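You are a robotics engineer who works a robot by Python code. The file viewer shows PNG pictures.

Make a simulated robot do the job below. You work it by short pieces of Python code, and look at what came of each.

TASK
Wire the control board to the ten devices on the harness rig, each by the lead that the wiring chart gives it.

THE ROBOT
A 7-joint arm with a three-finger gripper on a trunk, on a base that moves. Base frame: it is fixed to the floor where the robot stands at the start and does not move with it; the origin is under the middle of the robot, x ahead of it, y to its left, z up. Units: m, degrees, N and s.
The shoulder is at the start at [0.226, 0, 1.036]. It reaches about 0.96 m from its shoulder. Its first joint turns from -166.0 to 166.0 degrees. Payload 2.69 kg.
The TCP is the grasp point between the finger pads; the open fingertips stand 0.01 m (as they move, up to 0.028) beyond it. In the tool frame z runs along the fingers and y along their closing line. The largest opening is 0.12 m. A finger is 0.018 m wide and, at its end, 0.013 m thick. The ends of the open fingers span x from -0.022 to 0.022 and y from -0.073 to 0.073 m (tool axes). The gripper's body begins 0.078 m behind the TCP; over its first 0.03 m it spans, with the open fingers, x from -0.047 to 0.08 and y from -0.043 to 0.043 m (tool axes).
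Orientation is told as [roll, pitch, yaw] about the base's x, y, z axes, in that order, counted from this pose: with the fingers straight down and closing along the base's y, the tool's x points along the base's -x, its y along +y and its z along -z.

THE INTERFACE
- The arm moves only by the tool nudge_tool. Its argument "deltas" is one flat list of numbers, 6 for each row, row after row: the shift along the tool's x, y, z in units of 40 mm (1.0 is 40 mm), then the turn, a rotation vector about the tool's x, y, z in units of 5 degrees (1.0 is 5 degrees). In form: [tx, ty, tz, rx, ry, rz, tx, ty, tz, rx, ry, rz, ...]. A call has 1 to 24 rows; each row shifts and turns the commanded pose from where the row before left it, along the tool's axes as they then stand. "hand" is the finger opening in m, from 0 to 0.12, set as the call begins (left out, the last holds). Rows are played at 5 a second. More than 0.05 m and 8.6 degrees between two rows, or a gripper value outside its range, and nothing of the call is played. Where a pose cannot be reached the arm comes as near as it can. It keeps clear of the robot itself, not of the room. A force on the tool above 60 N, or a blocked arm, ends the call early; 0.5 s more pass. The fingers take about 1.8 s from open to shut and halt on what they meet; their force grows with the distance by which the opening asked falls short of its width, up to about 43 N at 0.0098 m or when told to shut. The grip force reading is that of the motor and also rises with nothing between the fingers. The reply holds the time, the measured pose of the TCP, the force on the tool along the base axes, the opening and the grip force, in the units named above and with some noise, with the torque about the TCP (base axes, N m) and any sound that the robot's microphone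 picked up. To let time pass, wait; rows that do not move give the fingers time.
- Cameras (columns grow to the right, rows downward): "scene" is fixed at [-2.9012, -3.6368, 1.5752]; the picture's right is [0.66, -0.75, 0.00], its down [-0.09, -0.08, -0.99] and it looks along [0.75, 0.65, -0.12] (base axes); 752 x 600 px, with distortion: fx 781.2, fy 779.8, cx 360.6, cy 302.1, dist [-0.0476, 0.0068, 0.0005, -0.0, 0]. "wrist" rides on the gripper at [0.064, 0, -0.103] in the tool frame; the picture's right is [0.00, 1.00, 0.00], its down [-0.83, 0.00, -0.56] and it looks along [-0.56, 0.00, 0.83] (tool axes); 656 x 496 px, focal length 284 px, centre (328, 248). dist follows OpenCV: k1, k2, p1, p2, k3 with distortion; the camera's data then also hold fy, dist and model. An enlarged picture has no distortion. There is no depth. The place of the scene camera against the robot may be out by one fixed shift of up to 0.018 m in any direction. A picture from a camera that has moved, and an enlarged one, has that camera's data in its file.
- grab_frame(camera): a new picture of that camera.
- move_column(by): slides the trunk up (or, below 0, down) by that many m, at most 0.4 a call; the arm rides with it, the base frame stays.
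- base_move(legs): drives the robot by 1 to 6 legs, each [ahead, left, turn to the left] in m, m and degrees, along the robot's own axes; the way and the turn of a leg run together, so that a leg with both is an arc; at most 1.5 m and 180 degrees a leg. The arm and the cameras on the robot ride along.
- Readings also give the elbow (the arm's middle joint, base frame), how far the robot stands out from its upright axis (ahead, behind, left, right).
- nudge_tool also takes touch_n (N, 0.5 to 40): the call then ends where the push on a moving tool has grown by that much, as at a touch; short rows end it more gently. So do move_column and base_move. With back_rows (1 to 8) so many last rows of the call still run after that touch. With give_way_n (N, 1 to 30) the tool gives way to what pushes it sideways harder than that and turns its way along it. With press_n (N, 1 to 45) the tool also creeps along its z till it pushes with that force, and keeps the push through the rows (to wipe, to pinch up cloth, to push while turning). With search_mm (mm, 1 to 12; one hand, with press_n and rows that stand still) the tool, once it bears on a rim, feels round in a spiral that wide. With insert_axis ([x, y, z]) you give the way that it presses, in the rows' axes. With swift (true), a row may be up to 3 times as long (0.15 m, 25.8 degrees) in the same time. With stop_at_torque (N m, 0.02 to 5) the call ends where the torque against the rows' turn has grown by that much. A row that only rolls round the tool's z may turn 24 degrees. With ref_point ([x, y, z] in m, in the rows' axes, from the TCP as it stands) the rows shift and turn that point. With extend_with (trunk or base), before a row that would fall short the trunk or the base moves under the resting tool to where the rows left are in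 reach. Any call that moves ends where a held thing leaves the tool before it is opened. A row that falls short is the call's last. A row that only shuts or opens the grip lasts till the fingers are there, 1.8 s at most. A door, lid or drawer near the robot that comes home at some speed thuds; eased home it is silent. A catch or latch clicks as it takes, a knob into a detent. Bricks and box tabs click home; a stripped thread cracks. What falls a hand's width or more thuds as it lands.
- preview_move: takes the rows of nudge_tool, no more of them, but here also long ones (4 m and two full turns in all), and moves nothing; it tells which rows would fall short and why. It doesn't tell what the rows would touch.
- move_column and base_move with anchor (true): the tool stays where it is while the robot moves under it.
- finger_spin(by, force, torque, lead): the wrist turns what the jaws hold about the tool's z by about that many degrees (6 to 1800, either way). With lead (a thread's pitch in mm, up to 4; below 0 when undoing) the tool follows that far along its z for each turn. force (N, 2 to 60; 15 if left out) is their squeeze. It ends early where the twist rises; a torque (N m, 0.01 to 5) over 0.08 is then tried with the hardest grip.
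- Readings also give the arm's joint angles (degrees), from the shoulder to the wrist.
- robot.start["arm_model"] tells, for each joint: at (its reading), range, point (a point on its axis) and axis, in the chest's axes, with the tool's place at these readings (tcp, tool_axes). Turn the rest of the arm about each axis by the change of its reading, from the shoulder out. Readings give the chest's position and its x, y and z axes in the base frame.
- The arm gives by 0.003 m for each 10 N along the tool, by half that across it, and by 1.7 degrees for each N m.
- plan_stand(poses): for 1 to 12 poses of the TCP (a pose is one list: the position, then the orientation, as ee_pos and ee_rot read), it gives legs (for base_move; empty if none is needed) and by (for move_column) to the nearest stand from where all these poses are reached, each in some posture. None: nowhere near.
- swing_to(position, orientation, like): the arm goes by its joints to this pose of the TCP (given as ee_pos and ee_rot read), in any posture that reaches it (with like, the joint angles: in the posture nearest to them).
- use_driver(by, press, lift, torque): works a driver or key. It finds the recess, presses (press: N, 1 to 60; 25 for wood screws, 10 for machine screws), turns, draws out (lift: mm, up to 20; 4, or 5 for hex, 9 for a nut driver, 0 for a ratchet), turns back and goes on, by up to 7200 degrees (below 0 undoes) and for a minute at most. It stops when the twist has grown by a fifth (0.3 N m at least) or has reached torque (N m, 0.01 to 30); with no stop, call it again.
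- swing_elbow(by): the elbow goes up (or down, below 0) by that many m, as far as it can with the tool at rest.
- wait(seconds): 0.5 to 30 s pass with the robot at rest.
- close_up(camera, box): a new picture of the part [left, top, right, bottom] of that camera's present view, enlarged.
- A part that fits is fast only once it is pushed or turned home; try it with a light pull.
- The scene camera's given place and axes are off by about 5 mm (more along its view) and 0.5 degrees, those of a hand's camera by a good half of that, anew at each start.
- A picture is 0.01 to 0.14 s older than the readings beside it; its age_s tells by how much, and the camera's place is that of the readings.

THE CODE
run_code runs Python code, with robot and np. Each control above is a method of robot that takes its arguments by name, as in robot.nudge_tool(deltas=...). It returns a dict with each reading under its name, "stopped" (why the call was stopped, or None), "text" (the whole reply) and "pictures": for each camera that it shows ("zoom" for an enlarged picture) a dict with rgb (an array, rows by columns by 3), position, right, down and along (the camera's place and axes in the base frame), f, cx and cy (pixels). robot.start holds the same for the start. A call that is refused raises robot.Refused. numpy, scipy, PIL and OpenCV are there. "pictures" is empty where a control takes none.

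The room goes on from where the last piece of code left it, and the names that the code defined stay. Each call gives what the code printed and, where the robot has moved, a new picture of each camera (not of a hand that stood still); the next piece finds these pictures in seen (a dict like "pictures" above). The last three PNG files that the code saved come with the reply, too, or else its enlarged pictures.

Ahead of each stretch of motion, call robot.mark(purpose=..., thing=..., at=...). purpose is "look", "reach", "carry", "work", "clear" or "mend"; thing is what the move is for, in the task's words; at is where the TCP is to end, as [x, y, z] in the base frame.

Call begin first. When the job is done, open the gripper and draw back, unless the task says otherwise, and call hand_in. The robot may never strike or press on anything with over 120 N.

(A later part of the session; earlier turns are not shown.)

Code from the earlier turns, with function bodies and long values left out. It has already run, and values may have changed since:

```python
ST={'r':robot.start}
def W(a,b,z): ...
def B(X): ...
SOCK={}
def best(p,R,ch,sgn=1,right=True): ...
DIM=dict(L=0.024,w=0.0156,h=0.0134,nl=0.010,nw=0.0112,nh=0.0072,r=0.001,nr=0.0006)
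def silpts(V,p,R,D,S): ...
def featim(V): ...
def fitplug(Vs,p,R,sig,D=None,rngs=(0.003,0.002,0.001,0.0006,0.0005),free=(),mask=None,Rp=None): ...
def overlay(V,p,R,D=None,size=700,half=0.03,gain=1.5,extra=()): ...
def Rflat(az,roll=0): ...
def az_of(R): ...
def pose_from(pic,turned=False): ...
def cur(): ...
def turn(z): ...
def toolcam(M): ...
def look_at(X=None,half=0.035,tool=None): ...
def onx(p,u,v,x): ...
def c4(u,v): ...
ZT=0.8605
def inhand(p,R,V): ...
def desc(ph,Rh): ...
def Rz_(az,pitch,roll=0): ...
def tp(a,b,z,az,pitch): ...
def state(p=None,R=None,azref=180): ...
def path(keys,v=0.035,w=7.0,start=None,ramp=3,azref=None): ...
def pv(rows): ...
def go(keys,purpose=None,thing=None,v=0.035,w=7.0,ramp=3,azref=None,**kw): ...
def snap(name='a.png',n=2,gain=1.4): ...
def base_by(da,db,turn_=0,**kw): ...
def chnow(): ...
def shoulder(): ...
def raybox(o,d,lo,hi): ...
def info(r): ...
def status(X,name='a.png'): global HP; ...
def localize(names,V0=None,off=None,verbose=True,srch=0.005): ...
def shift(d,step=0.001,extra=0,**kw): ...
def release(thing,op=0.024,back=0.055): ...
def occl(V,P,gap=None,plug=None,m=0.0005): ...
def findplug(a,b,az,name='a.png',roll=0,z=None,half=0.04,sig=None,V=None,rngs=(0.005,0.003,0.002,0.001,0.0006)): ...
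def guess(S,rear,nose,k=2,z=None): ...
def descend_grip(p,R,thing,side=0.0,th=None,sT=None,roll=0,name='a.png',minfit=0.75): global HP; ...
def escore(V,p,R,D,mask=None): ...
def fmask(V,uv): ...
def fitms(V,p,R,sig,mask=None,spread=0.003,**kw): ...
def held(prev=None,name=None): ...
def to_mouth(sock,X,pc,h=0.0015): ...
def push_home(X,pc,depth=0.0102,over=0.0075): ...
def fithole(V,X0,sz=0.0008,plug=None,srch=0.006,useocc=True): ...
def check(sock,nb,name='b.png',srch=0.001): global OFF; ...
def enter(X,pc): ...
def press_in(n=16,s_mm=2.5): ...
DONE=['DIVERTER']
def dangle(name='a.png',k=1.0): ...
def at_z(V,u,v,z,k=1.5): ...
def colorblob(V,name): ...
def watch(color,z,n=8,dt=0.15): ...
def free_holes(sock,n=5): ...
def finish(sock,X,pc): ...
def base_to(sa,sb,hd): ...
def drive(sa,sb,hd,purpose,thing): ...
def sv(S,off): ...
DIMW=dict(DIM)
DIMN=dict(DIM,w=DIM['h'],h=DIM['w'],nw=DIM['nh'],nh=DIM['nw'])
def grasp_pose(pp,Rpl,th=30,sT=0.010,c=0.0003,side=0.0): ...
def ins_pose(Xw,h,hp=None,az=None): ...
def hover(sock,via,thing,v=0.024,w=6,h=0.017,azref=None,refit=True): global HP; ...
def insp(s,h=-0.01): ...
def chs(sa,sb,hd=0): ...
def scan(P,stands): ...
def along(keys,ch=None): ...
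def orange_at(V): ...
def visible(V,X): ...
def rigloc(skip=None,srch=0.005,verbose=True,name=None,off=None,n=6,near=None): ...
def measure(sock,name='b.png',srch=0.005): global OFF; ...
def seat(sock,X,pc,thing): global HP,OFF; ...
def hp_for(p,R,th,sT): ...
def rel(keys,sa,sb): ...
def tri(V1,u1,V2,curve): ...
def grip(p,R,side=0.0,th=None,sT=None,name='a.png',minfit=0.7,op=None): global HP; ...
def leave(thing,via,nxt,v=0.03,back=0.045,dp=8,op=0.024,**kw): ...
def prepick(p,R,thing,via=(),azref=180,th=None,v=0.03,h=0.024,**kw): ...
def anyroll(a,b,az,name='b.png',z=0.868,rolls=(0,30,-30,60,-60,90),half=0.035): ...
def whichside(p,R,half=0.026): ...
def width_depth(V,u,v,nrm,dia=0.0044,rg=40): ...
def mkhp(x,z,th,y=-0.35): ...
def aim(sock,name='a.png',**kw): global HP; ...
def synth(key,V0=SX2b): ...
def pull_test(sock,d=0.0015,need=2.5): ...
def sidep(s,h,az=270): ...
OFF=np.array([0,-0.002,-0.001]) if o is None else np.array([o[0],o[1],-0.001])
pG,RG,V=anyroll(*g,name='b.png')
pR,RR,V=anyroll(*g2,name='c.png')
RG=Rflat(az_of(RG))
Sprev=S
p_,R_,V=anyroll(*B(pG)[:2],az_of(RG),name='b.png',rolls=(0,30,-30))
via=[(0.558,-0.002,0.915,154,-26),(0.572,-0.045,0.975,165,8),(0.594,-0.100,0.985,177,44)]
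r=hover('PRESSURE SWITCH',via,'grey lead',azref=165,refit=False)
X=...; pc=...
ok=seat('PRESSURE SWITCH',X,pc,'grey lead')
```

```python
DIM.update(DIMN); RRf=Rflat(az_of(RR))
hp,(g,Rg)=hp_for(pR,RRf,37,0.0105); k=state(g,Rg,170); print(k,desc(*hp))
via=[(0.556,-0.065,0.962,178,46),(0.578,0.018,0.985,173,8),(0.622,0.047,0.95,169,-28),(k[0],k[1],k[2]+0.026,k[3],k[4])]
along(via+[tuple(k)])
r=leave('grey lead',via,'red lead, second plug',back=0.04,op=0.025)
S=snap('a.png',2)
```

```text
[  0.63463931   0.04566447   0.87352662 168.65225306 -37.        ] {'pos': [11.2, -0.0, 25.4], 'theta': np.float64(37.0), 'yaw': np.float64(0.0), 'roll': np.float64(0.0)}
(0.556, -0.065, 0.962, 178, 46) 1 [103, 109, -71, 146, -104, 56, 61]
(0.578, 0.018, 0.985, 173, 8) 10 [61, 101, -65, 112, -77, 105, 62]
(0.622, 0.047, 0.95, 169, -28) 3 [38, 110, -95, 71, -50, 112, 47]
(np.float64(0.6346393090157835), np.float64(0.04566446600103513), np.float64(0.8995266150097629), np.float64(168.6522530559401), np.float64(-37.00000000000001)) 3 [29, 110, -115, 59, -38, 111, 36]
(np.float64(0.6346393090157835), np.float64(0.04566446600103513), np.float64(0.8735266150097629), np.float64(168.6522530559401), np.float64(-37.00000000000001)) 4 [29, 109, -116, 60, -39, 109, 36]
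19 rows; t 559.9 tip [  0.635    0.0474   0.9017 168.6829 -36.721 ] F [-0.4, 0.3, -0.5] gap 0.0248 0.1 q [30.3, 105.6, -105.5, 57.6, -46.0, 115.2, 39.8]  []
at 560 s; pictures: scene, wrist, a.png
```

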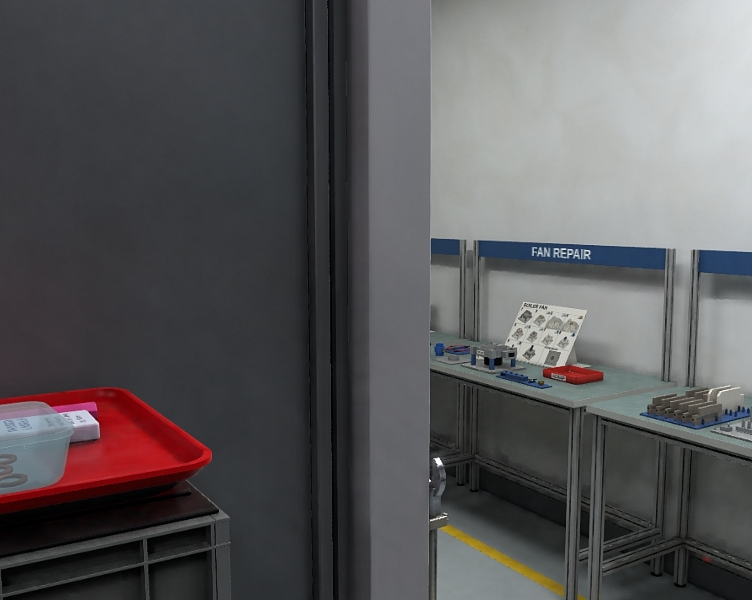

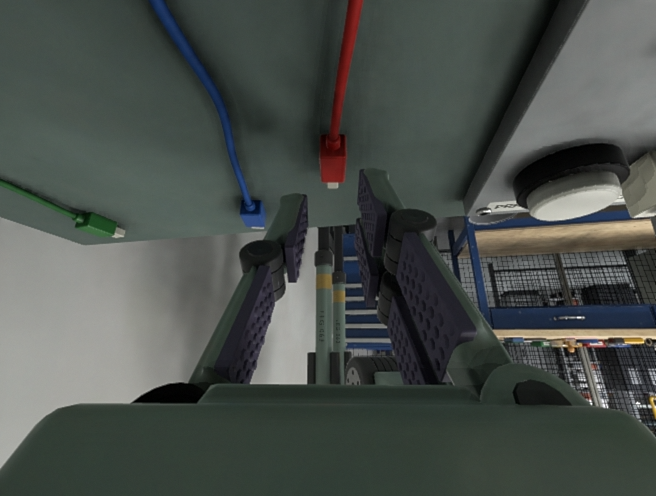

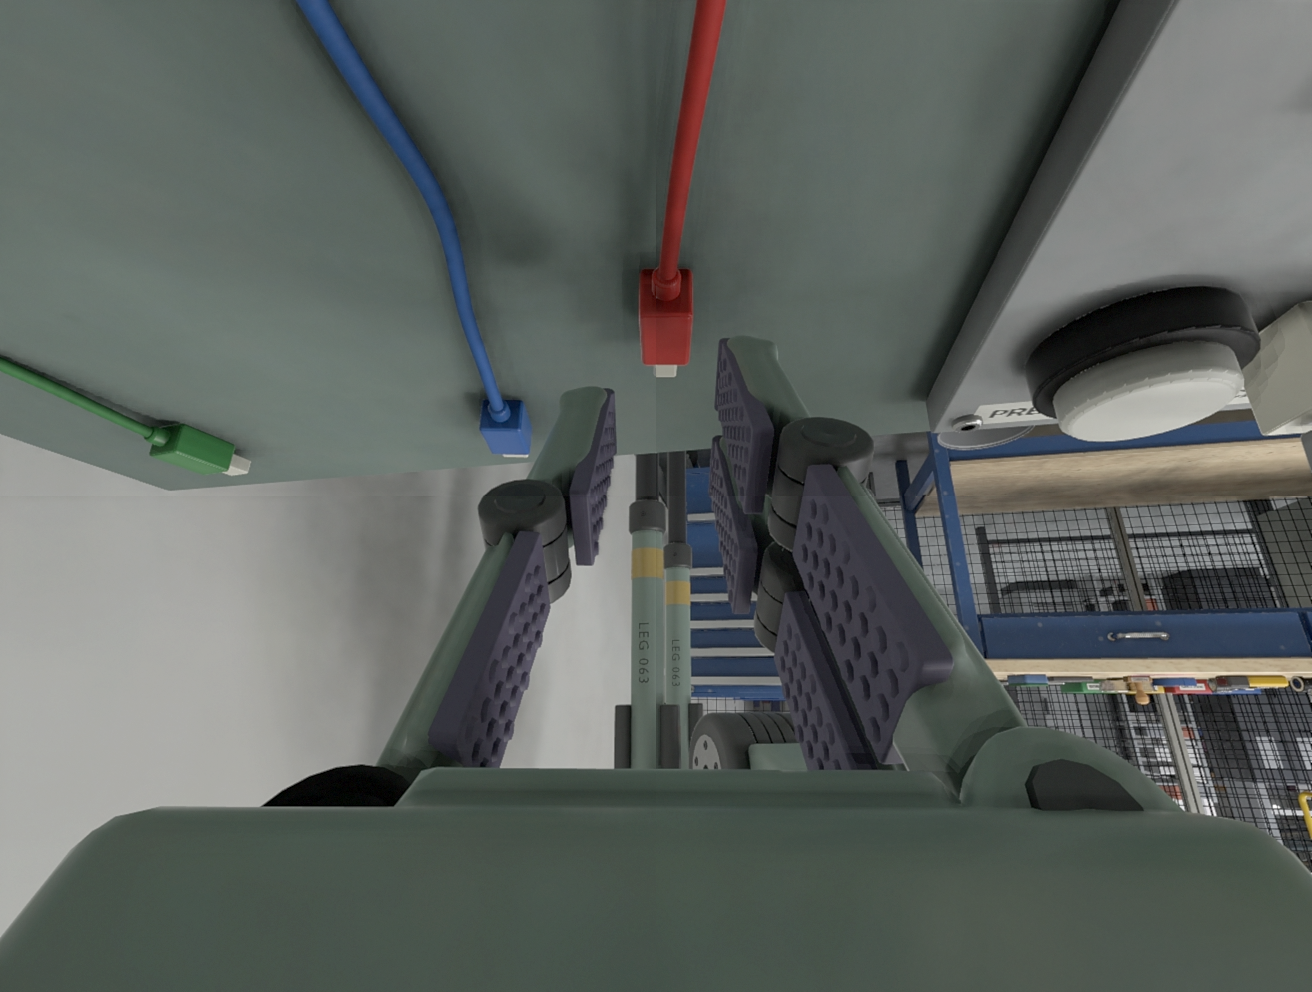

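```python
p_,R_,V=anyroll(*B(pR)[:2],az_of(RR),name='b.png',rolls=(90,60,0))
DIM.update(DIMN)
ok=grip(p_,Rflat(az_of(R_)),th=37,sT=0.0105); print(ok, state(), ST['r']['wrist_force'],ST['r']['joint angles'])
```

```text
plug [0.6509 0.0444 0.8724] az 169.9 slope -0.9 roll 90.5 0.96 0.94
to go [  5.2  -0.7 -25.1] turn 1.1 fit 0.96 0.94 plug [0.6508 0.0444 0.8726] up [-0.02  0.01  1.  ]
 F [0.01, -0.02, 0.29]
left: along 1.6 across -1.2 z -0.1 1.0 0.88 {'pos': [10.1, -1.2, 26.7], 'theta': np.float64(37.8), 'yaw': np.float64(0.0), 'roll': np.float64(0.2)}
deeper [2.05, -0.63, 4.91] {'pos': [10.2, -1.9, 26.4], 'theta': np.float64(37.6), 'yaw': np.float64(-0.1), 'roll': np.float64(0.3)}
({'time_s': 564.9, 'wrist_force': [-0.5, -2.0, 2.2], 'mean force': [-0.07, -1.23, 3.88], 'moment': [-0.03, 0.01, 0.06], 'finger_gap': 0.0139, 'grip_force': 38.5}, [])
in hand {'pos': [9.1, -0.2, 27.6], 'theta': np.float64(36.7), 'yaw': np.float64(-0.2), 'roll': np.float64(0.6)} 0.94 0.82
True [  0.6395135    0.04374734   0.87364432 169.55954314 -36.91881964] [-0.5, -2.0, 2.2] [29.0, 105.0, -110.0, 56.9, -45.2, 112.8, 36.7]
at 565 s; pictures: scene, wrist, b.png, a.png
```

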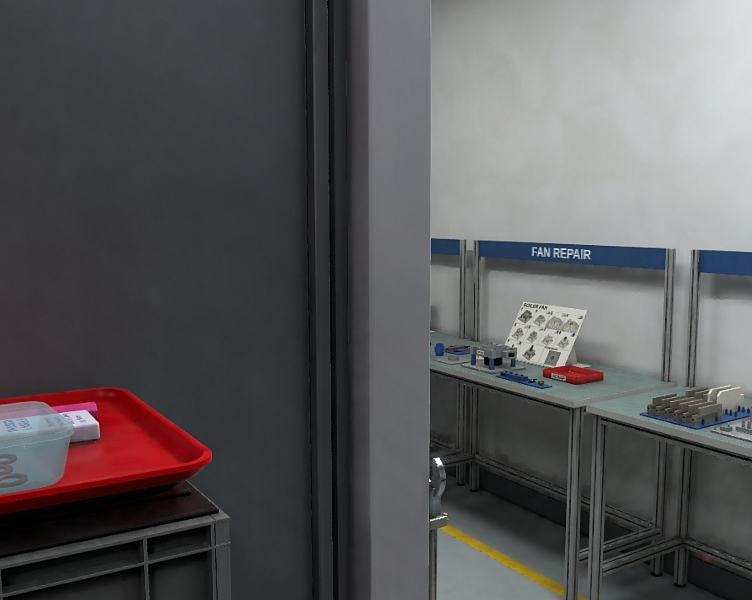

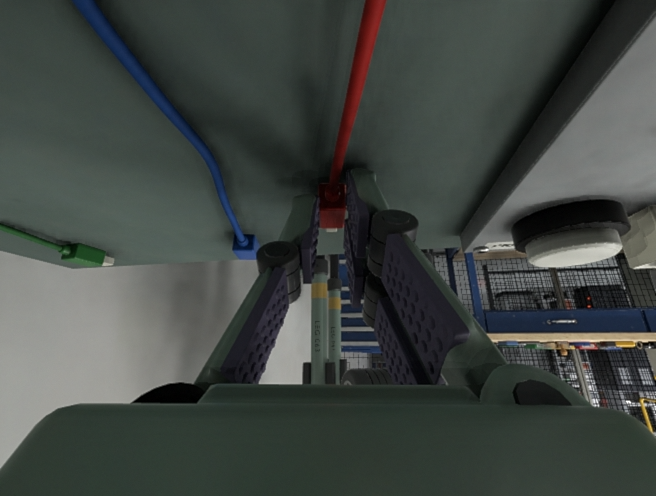

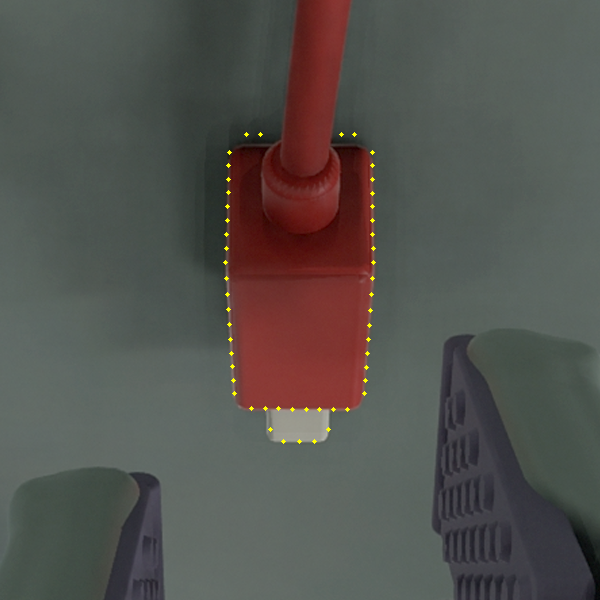

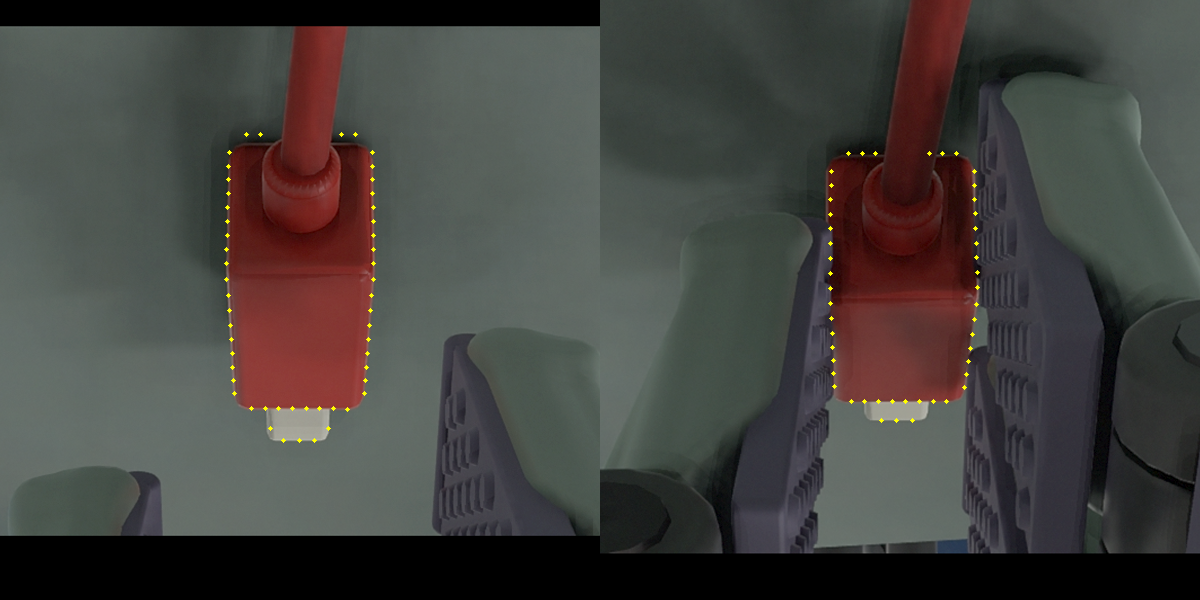

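```python
AZ=270
via=[(0.636,0.044,0.91,170,-28),(0.615,0.02,1.02,174,5),(0.585,-0.07,1.10,195,38),(0.585,-0.17,1.08,235,50),(0.605,-0.222,1.0,264,53)]
g,Rg=ins_pose(W(*(SOCK['FLOW SENSOR']+OFF)),0.017); k=state(g,Rg,270); print(k)
along(via+[tuple(k.round(3))])
rows,poses=path(via+[(k[0],k[1],k[2]+0.018,k[3],k[4]),k],0.028,6,azref=170); print(len(rows),pv(rows))
```

```text
[  0.60869967  -0.22595802   0.94304333 270.9         53.34404645]
(0.636, 0.044, 0.91, 170, -28) 5 [36, 107, -98, 68, -53, 110, 44]
(0.615, 0.02, 1.02, 174, 5) 7 [54, 105, -65, 99, -75, 108, 55]
(0.585, -0.07, 1.1, 195, 38) 19 [81, 94, -46, 118, -81, 92, 26]
(0.585, -0.17, 1.08, 235, 50) 25 [87, 87, -54, 91, -55, 90, -40]
(0.605, -0.222, 1.0, 264, 53) 11 [75, 102, -90, 56, -26, 104, -93]
(np.float64(0.609), np.float64(-0.226), np.float64(0.943), np.float64(270.9), np.float64(53.344)) 9 [68, 104, -110, 48, -16, 106, -109]
30 every row is in reach
at 565 s; pictures: scene, wrist
```

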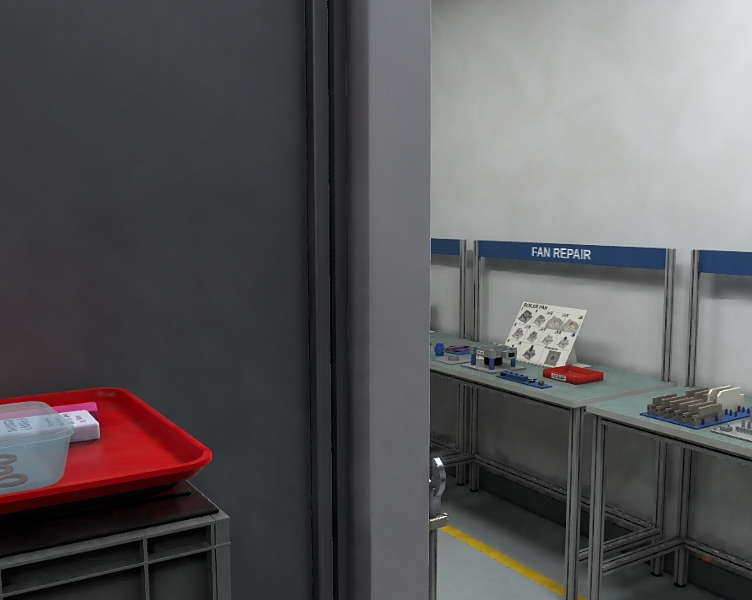

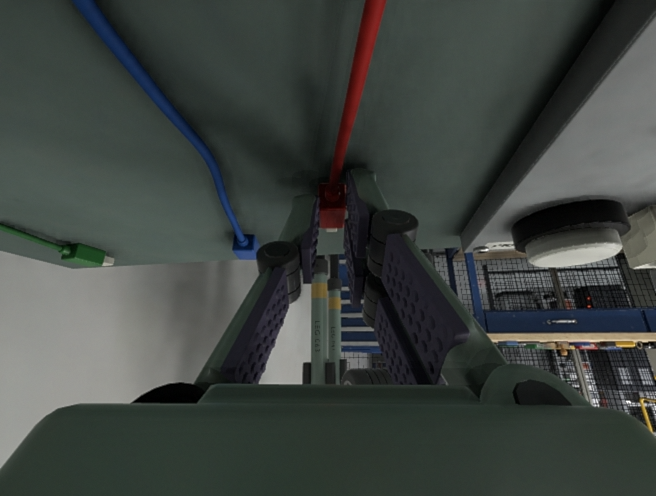

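```python
r=hover('FLOW SENSOR',via,'red lead',v=0.028,azref=170,refit=False)
if r is not None:
    HP=held(name='c.png'); S=snap('a.png',2); X,pc=measure('FLOW SENSOR')
```

```text
30 rows; t 571.6 tip [  0.61    -0.2251   0.938  270.3966  53.4868] F [-0.3, 0.3, -0.1] gap 0.0139 39.4 q [69.1, 89.6, -77.8, 49.6, -44.1, 112.5, -95.1]  []
in hand {'pos': [9.0, -0.4, 27.5], 'theta': np.float64(36.7), 'yaw': np.float64(0.6), 'roll': np.float64(0.1)} 0.92 0.89
offset mm [ 0.2 -3.3  0.3] sd/0.1mm [0.12 0.09 0.15] [('PRESSURE SWITCH', 0.86, 0.81), ('X4', 0.87, 0.53), ('X3', 0.57, 0.35), ('X5', 1.0, 0.17), ('X2', 1.0, 0.56), ('X1', 1.0, 0.45)]
in hand {'pos': [8.9, -0.4, 27.9], 'theta': np.float64(36.4), 'yaw': np.float64(0.3), 'roll': np.float64(0.3)} 0.92 | hole [ 0.6118 -0.2213  0.9012] vs map [ 0.7 -3.4  0.2] fit 0.58 | nose-hole mm [-2.2  1.5 10.6] axis [ 0.001 -0.002 -1.   ]
at 572 s; pictures: scene, wrist, c.png, a.png, b.png
```

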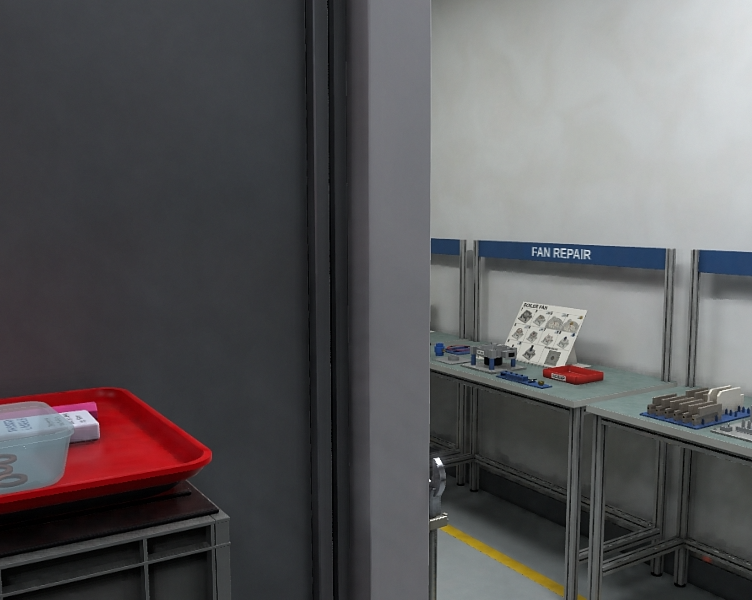

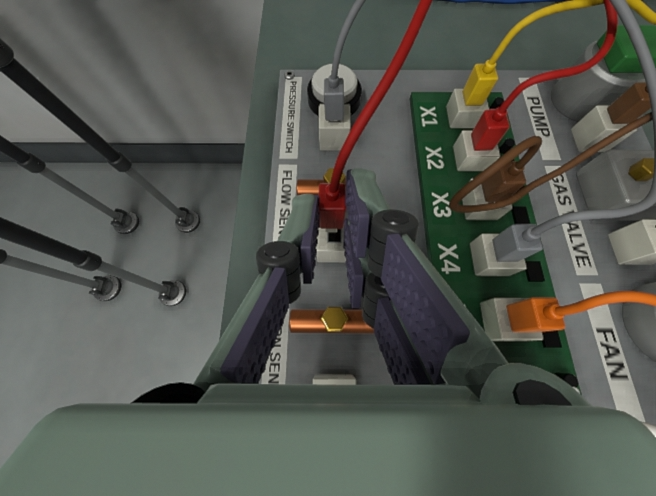

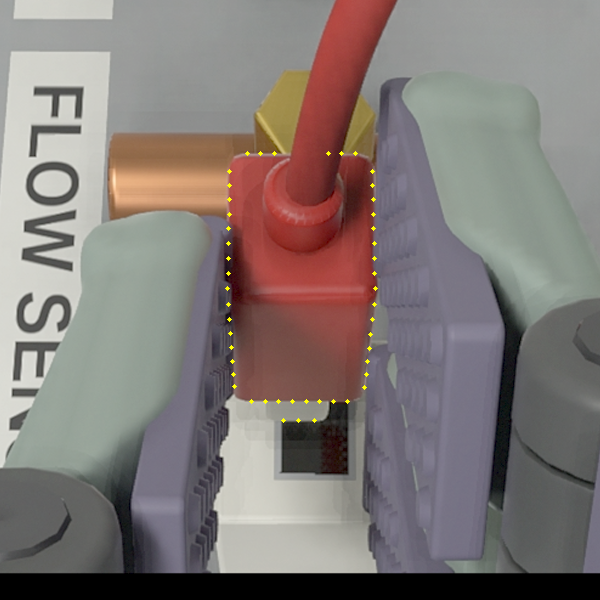

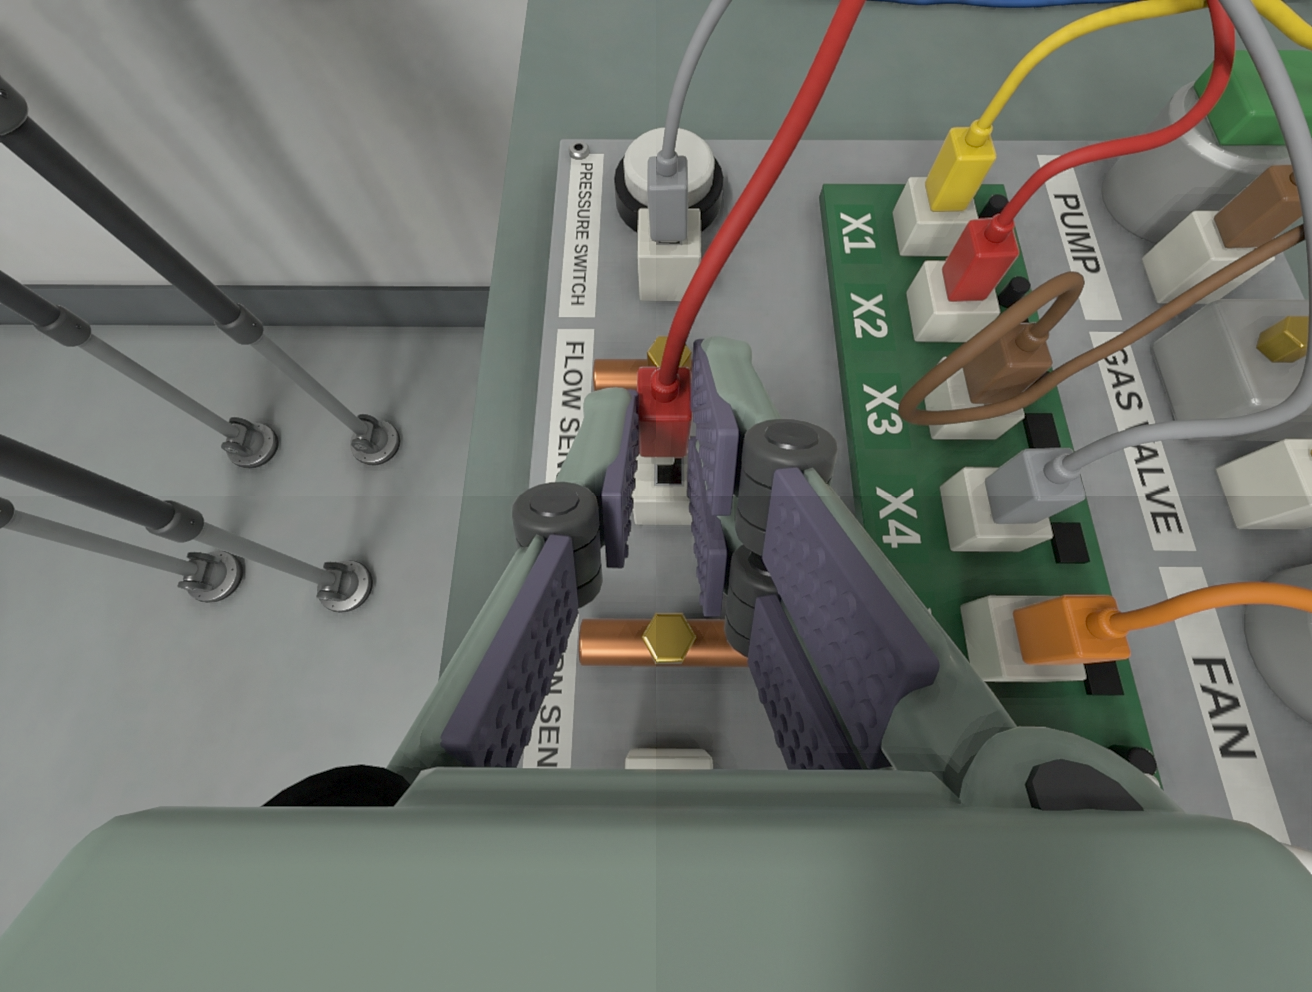

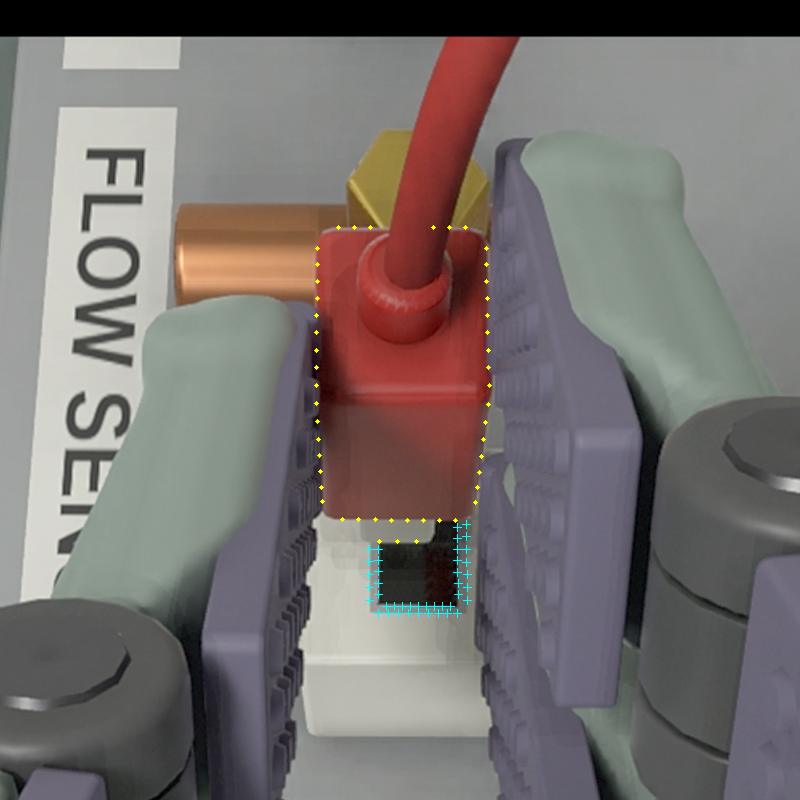

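```python
ok=seat('FLOW SENSOR',X,pc,'red lead'); print(ok,len(DONE),state(azref=270))
```

```text
offset mm [ 1.2 -2.9 -0.9] sd/0.1mm [0.12 0.09 0.14] [('PRESSURE SWITCH', 0.86, 0.63), ('X4', 0.86, 0.57), ('X3', 0.64, 0.39), ('X5', 1.0, 0.24), ('X2', 1.0, 0.52), ('X1', 1.0, 0.37)]
in hand {'pos': [8.8, -0.4, 28.4], 'theta': np.float64(36.1), 'yaw': np.float64(0.1), 'roll': np.float64(0.7)} 0.91 | hole [ 0.6129 -0.2211  0.9001] vs map [ 1.8 -3.2 -0.9] fit 0.4 | nose-hole mm [-0.2 -1.3  6.1] axis [ 0.005 -0.012 -1.   ]
mouth F [-0.7, -0.3, 0.3] 
({'time_s': 577.7, 'wrist_force': [-2.3, 1.7, 2.4], 'mean force': [-0.11, -0.76, 7.5], 'moment': [0.07, 0.13, 0.05], 'finger_gap': 0.0139, 'grip_force': 39.2, 'stopped': 'stopped in row 3: it sank and bears again, or is held from two sides; the commanded pose is now the measured one'}, ['the tool went since the first touch: [-0.0011, -0.0018, -0.0079]', 'heard: snap', 'stopped in row 3: it sank and bears again, or is held from two sides; the commanded pose is now the measured one']) moved [ 0.3 -2.4 -9.9]
pull: force [-1.95, 1.48, -9.36] gap 0.0139 []
SEATED FLOW SENSOR
True 15 [  0.61241654  -0.22593177   0.91700787 271.09467817  57.39113905]
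at 579 s; pictures: scene, wrist, b.png, c.png
```

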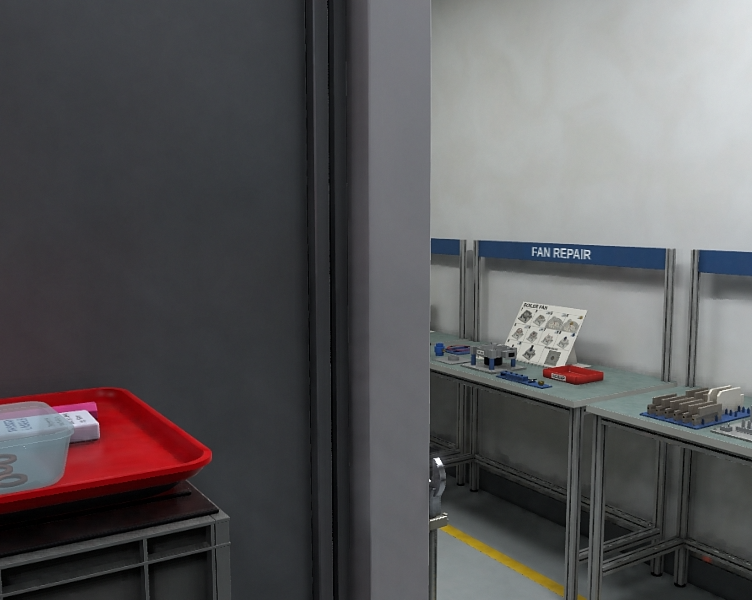

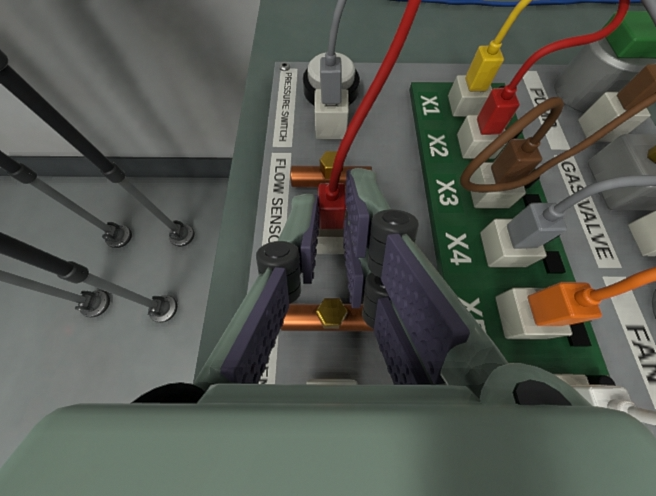

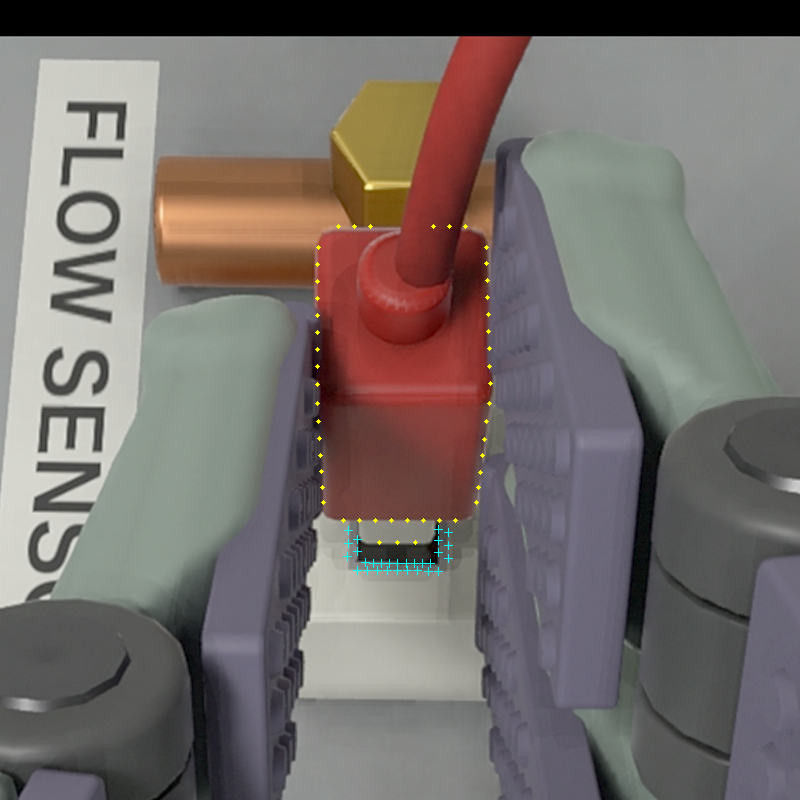

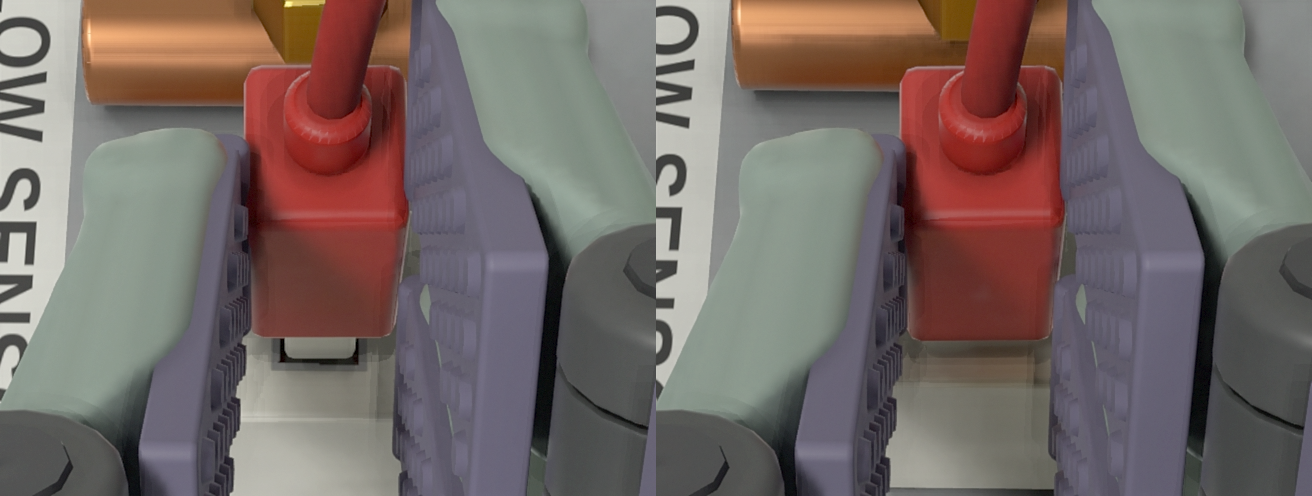

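```python
print(shoulder())
def pk(a,b,az,th,D):
    D0=dict(DIM); DIM.update(D); r=grasp_pose(W(a,b,ZT+D['h']/2),Rflat(az),th=th,sT=0.0105); DIM.update(D0); return r
P={'bl':pk(0.587,0.117,164,32,DIMW),'gr':pk(0.591,0.267,187,32,DIMW),'X8':insp('X8'),'X9':insp('X9'),'X10':insp('X10'),
   'pB':pk(0.73,-0.715,268,37,DIMN),'pG':pk(0.68,-0.675,262,37,DIMN),'pW':pk(0.627,-0.577,222,35,DIMN),
   'RET':sidep('RETURN SENSOR',-0.01),'OVH':sidep('OVERHEAT STAT',-0.01),'WAT':sidep('WATER METER',-0.01)}
for st in [(0.132,0.049,0),(0.15,-0.1,0),(0.2,-0.1,0),(0.2,-0.17,0),(0.15,-0.17,0),(0.25,-0.15,0),(0.25,-0.2,0),(0.2,-0.25,0),(0.15,-0.3,0),(0.14,-0.43,0),(0.2,-0.43,0),(0.25,-0.35,0)]:
    ch=chs(*st); print(st,{k:round(float(best(p,R,ch)[0])) for k,(p,R) in P.items()})
```

```text
[0.13179324 0.04640921 1.03834   ]
(0.132, 0.049, 0) {'bl': 11, 'gr': 8, 'X8': 50, 'X9': 49, 'X10': 47, 'pB': -99, 'pG': -99, 'pW': -99, 'RET': -99, 'OVH': -99, 'WAT': -99}
(0.15, -0.1, 0) {'bl': 14, 'gr': 8, 'X8': 34, 'X9': 40, 'X10': 47, 'pB': -99, 'pG': 24, 'pW': 10, 'RET': 16, 'OVH': 2, 'WAT': -99}
(0.2, -0.1, 0) {'bl': 16, 'gr': 11, 'X8': 27, 'X9': 33, 'X10': 40, 'pB': 23, 'pG': 21, 'pW': 8, 'RET': 18, 'OVH': 8, 'WAT': -99}
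(0.2, -0.17, 0) {'bl': 19, 'gr': 10, 'X8': 18, 'X9': 23, 'X10': 29, 'pB': 23, 'pG': 18, 'pW': 5, 'RET': 23, 'OVH': 15, 'WAT': 2}
(0.15, -0.17, 0) {'bl': 16, 'gr': -99, 'X8': 25, 'X9': 30, 'X10': 36, 'pB': 24, 'pG': 19, 'pW': 7, 'RET': 22, 'OVH': 14, 'WAT': -99}
(0.25, -0.15, 0) {'bl': 21, 'gr': 14, 'X8': 13, 'X9': 19, 'X10': 26, 'pB': 22, 'pG': 18, 'pW': 6, 'RET': 22, 'OVH': 14, 'WAT': 3}
(0.25, -0.2, 0) {'bl': 20, 'gr': 13, 'X8': 7, 'X9': 12, 'X10': 18, 'pB': 19, 'pG': 15, 'pW': 4, 'RET': 25, 'OVH': 18, 'WAT': 9}
(0.2, -0.25, 0) {'bl': 19, 'gr': -99, 'X8': 10, 'X9': 14, 'X10': 18, 'pB': 18, 'pG': 13, 'pW': 3, 'RET': 29, 'OVH': 22, 'WAT': 14}
(0.15, -0.3, 0) {'bl': 15, 'gr': -99, 'X8': 15, 'X9': 17, 'X10': 21, 'pB': 17, 'pG': 13, 'pW': 3, 'RET': 32, 'OVH': 24, 'WAT': 16}
(0.14, -0.43, 0) {'bl': -99, 'gr': -99, 'X8': 14, 'X9': 14, 'X10': 15, 'pB': 12, 'pG': 7, 'pW': 2, 'RET': 37, 'OVH': 33, 'WAT': 27}
(0.2, -0.43, 0) {'bl': -99, 'gr': -99, 'X8': 4, 'X9': 3, 'X10': 4, 'pB': 9, 'pG': 6, 'pW': 2, 'RET': 29, 'OVH': 35, 'WAT': 28}
(0.25, -0.35, 0) {'bl': 20, 'gr': -99, 'X8': -99, 'X9': -2, 'X10': 1, 'pB': 12, 'pG': 8, 'pW': 2, 'RET': 25, 'OVH': 30, 'WAT': 23}
at 579 s; pictures: none, as the robot has not moved
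```

```python
gB=guess(Sprev,(420,297),(450,353),k=1); gG=guess(Sprev,(202,388),(262,425),k=1); print(gB,gG)
DIM.update(DIMW)
pB=W(gB[0],gB[1],ZT+DIMW['h']/2); RB=Rflat(165)
g,Rg=grasp_pose(pB,RB,th=32,sT=0.0105); k=state(g,Rg,170); print(k)
via=[(0.575,-0.245,1.02,250,48),(0.555,-0.15,1.08,215,40),(0.555,-0.01,1.08,180,18),(0.568,0.095,1.0,167,-14),(k[0],k[1],k[2]+0.028,k[3],k[4])]
along(via)
r=leave('red lead',via,'blue lead',back=0.04,op=0.025,dp=6)
if r is not None: AZ=180; S=snap('a.png',2)
```

```text
(np.float64(0.5875691610845453), np.float64(0.11571909052280062), np.float64(163.1913783078723)) (np.float64(0.5929257409898838), np.float64(0.26087128617946154), np.float64(-174.79947214048255))
[  0.57742694   0.11843669   0.87245822 165.         -32.        ]
(0.575, -0.245, 1.02, 250, 48) 16 [86, 95, -71, 71, -43, 99, -72]
(0.555, -0.15, 1.08, 215, 40) 25 [92, 88, -50, 109, -67, 89, -11]
(0.555, -0.01, 1.08, 180, 18) 7 [67, 104, -51, 114, -75, 108, 53]
(0.568, 0.095, 1.0, 167, -14) 4 [46, 109, -75, 93, -56, 109, 69]
(np.float64(0.5774269399085101), np.float64(0.11843669049637709), np.float64(0.9004582238131306), np.float64(165.0), np.float64(-31.999999999999993)) 9 [38, 102, -91, 82, -50, 106, 64]
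NOT RUN would fall short: row 6 (row 6: the arm would meet the robot's body; short by 0.033 m and 10.0 degrees; another posture of the arm reaches the last pose; with extend_with the robot looks for a place from which the rows are in reach)
at 579 s; pictures: scene, wrist
```

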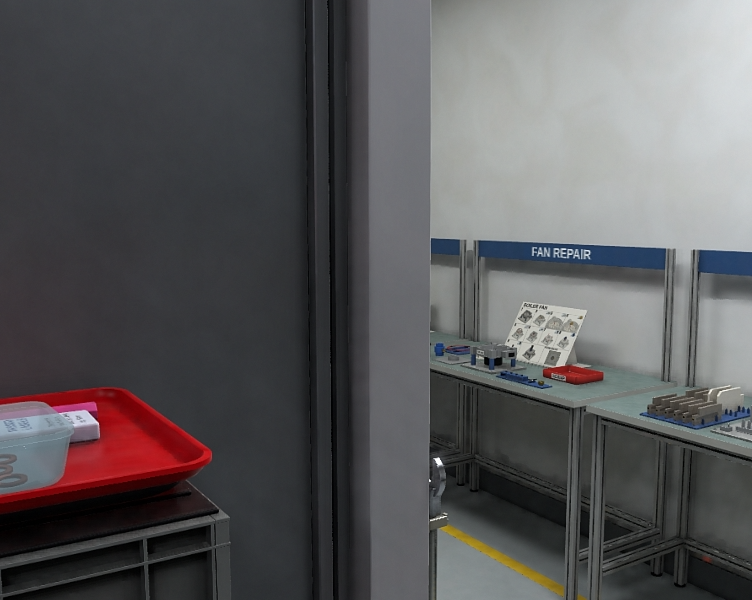

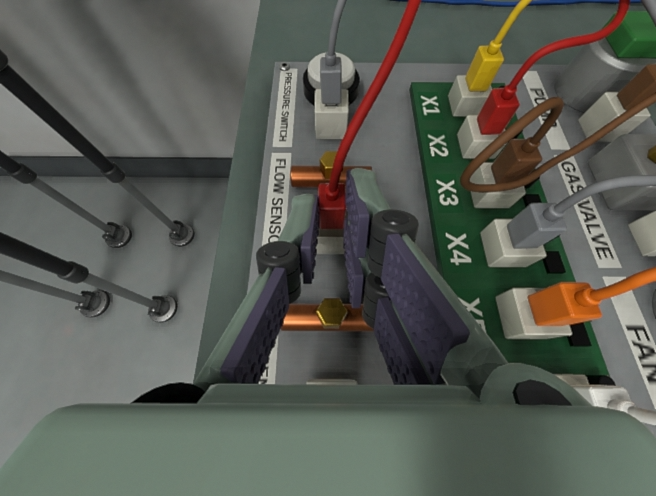

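```python
p,R=cur(); k0=state(p-R[:,2]*0.04+[0,0,0.006],R,270); k0[4]-=2; print(k0)
end=[(0.568,0.095,1.0,167,-14),(k[0],k[1],k[2]+0.028,k[3],k[4])]
V_={'a':[(0.585,-0.26,1.02,252,54),(0.565,-0.18,1.10,220,48),(0.565,-0.03,1.10,186,24)],
    'b':[(0.575,-0.26,1.0,248,56),(0.555,-0.19,1.07,218,50),(0.555,-0.04,1.08,188,28)],
    'c':[(0.59,-0.27,1.04,255,55),(0.575,-0.2,1.13,225,48),(0.575,-0.04,1.13,188,26)]}
for n_,v_ in V_.items():
    rows,_=path([k0]+v_+end,0.03,azref=270); print(n_,len(rows),pv(rows)[:150])
```

```text
[  0.61265386  -0.25962641   0.9445628  271.09467817  55.39113905]
a 27 would fall short: row 6 (row 6: the arm would meet the robot's body; short by 0.016 m and 5.0 degrees; another posture of the arm reaches the last pos
b 27 would fall short: row 6 (row 6: the arm would meet the robot's body; short by 0.054 m and 14.0 degrees; another posture of the arm reaches the last po
c 28 would fall short: row 6 (row 6: the arm would meet the robot's body; short by 0.047 m and 14.0 degrees; another posture of the arm reaches the last po
at 579 s; pictures: scene, wrist
```

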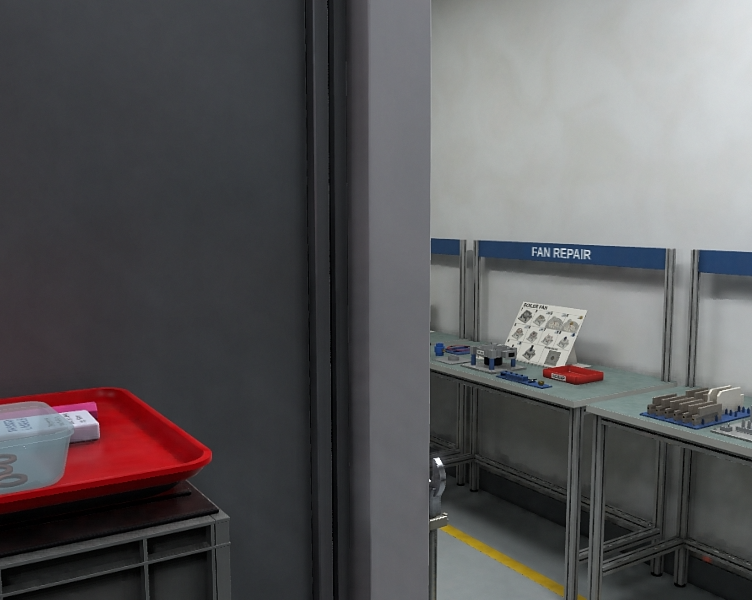

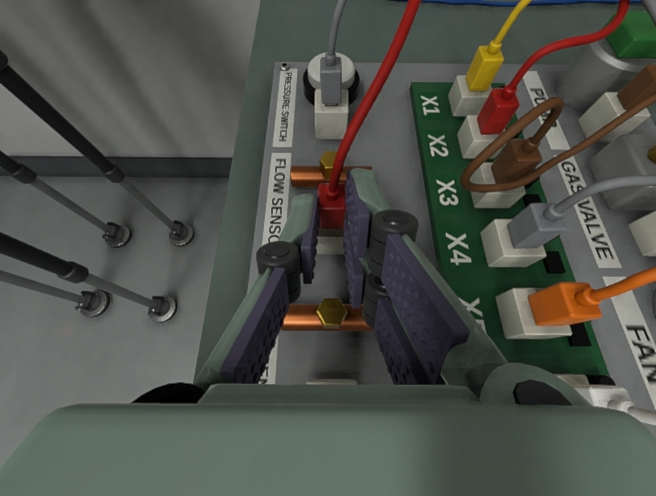

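```python
print(ST['r']['joint angles'],ST['r']['elbow'] if 'elbow' in ST['r'] else [k_ for k_ in ST['r']])
V_.update({'d':[(0.595,-0.25,1.03,262,50),(0.575,-0.16,1.11,238,44),(0.57,-0.03,1.11,198,24)],
 'e':[(0.59,-0.255,1.02,262,52),(0.565,-0.17,1.09,240,45),(0.56,-0.04,1.09,205,26)],
 'f':[(0.60,-0.25,1.05,265,52),(0.585,-0.15,1.14,240,45),(0.58,-0.02,1.13,198,24)]})
for n_,v_ in V_.items():
    rows,poses=path([k0]+v_+end,0.03,azref=270); t=pv(rows[:24]); print(n_,len(rows),t[:110],'|',pv(rows)[:40])
    m=re.search(r'row (\d+)',t) if 're' in globals() else None
    if m: print(state(*poses[int(m.group(1))-1],azref=230).round(3))
```

```text
[68.3, 86.6, -77.3, 46.7, -43.9, 113.2, -97.3] [0.1947, -0.3548, 1.0263]
a 27 would fall short: row 10 (row 10: the arm would meet the robot's body; short by 0.008 m and 2.0 degrees; anoth | would fall short: row 6 (row 6: the arm 
b 27 would fall short: row 11 (row 11: the arm would meet the robot's body; short by 0.016 m and 4.0 degrees; anoth | would fall short: row 6 (row 6: the arm 
c 28 would fall short: row 7 (row 7: the arm would meet the robot's body; short by 0.021 m and 4.0 degrees; another | would fall short: row 6 (row 6: the arm 
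d 28 would fall short: row 7, 16 (row 7: the arm would meet the robot's body; short by 0.021 m and 3.0 degrees; ano | would fall short: row 6 (row 6: the arm 
e 28 would fall short: row 7 (row 7: the arm would meet the robot's body; short by 0.028 m and 4.0 degrees; another | would fall short: row 7 (row 7: the arm 
f 30 would fall short: row 8, 16 (row 8: the arm would meet the robot's body; short by 0.016 m and 2.0 degrees; ano | would fall short: row 4, 8 (row 4: the a
at 579 s; pictures: scene, wrist
```

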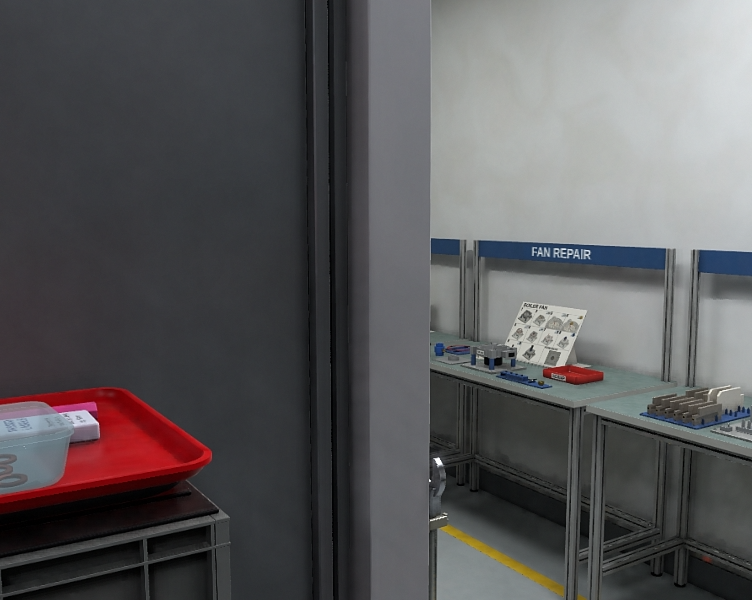

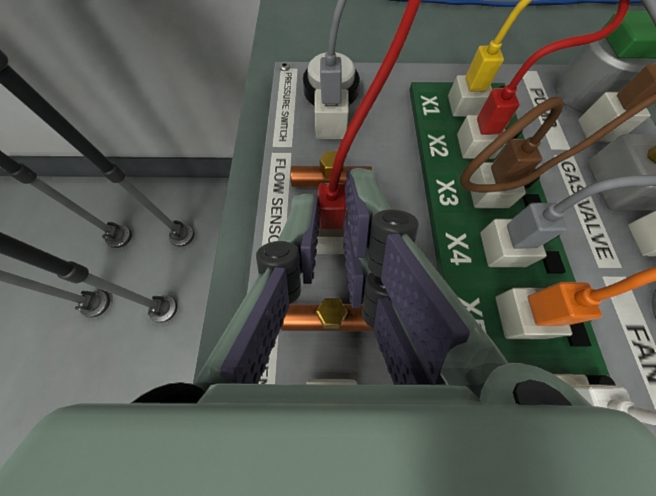

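```python
import re
V_.update({'g':[(0.585,-0.26,0.99,255,62),(0.56,-0.19,1.06,228,58),(0.56,-0.05,1.09,192,34)],
 'h':[(0.60,-0.25,1.0,262,58),(0.575,-0.175,1.08,235,52),(0.572,-0.06,1.10,195,38)]})
for n_ in 'abdegh':
  for v,w in ((0.03,5.5),(0.024,4.5)):
    rows,poses=path([k0]+V_[n_]+end,v,w,azref=270); t=pv(rows[:24]); m=re.search(r'row (\d+)',t)
    print(n_,v,w,len(rows),t[:32],'|',pv(rows)[:32], state(*poses[int(m.group(1))-1],azref=230).round(3) if m else '')
```

```text
a 0.03 5.5 33 would fall short: row 10 (row 10 | would fall short: row 6 (row 6:  [  0.569  -0.223   1.08  232.774  51.163]
a 0.024 4.5 40 would fall short: row 8 (row 8:  | would fall short: row 9 (row 9:  [  0.583  -0.26    1.025 250.331  53.824]
b 0.03 5.5 33 would fall short: row 12 (row 12 | would fall short: row 7 (row 7:  [  0.555  -0.2     1.067 221.088  50.986]
b 0.024 4.5 40 would fall short: row 12 (row 12 | would fall short: row 9 (row 9:  [  0.561  -0.234   1.044 231.72   53.908]
d 0.03 5.5 32 would fall short: row 7 (row 7:  | would fall short: row 7 (row 7:  [  0.586  -0.227   1.068 254.375  47.84 ]
d 0.024 4.5 39 would fall short: row 8 (row 8:  | would fall short: row 5 (row 5:  [  0.588  -0.235   1.059 256.447  48.32 ]
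e 0.03 5.5 32 would fall short: row 7 (row 7:  | would fall short: row 6 (row 6:  [  0.576  -0.228   1.061 252.994  49.233]
e 0.024 4.5 39 would fall short: row 8 (row 8:  | would fall short: row 8 (row 8:  [  0.579  -0.236   1.053 255.014  49.825]
g 0.03 5.5 34 would fall short: row 11 (row 11 | would fall short: row 6 (row 6:  [  0.56   -0.19    1.06  227.881  57.971]
g 0.024 4.5 41 would fall short: row 11 (row 11 | would fall short: row 8 (row 8:  [  0.565  -0.222   1.041 237.386  60.058]
h 0.03 5.5 33 would fall short: row 8 (row 8:  | would fall short: row 6 (row 6:  [  0.579  -0.201   1.065 243.543  54.457]
h 0.024 4.5 40 would fall short: row 8 (row 8:  | would fall short: row 9 (row 9:  [  0.586  -0.223   1.044 250.555  56.352]
at 579 s; pictures: scene, wrist
```

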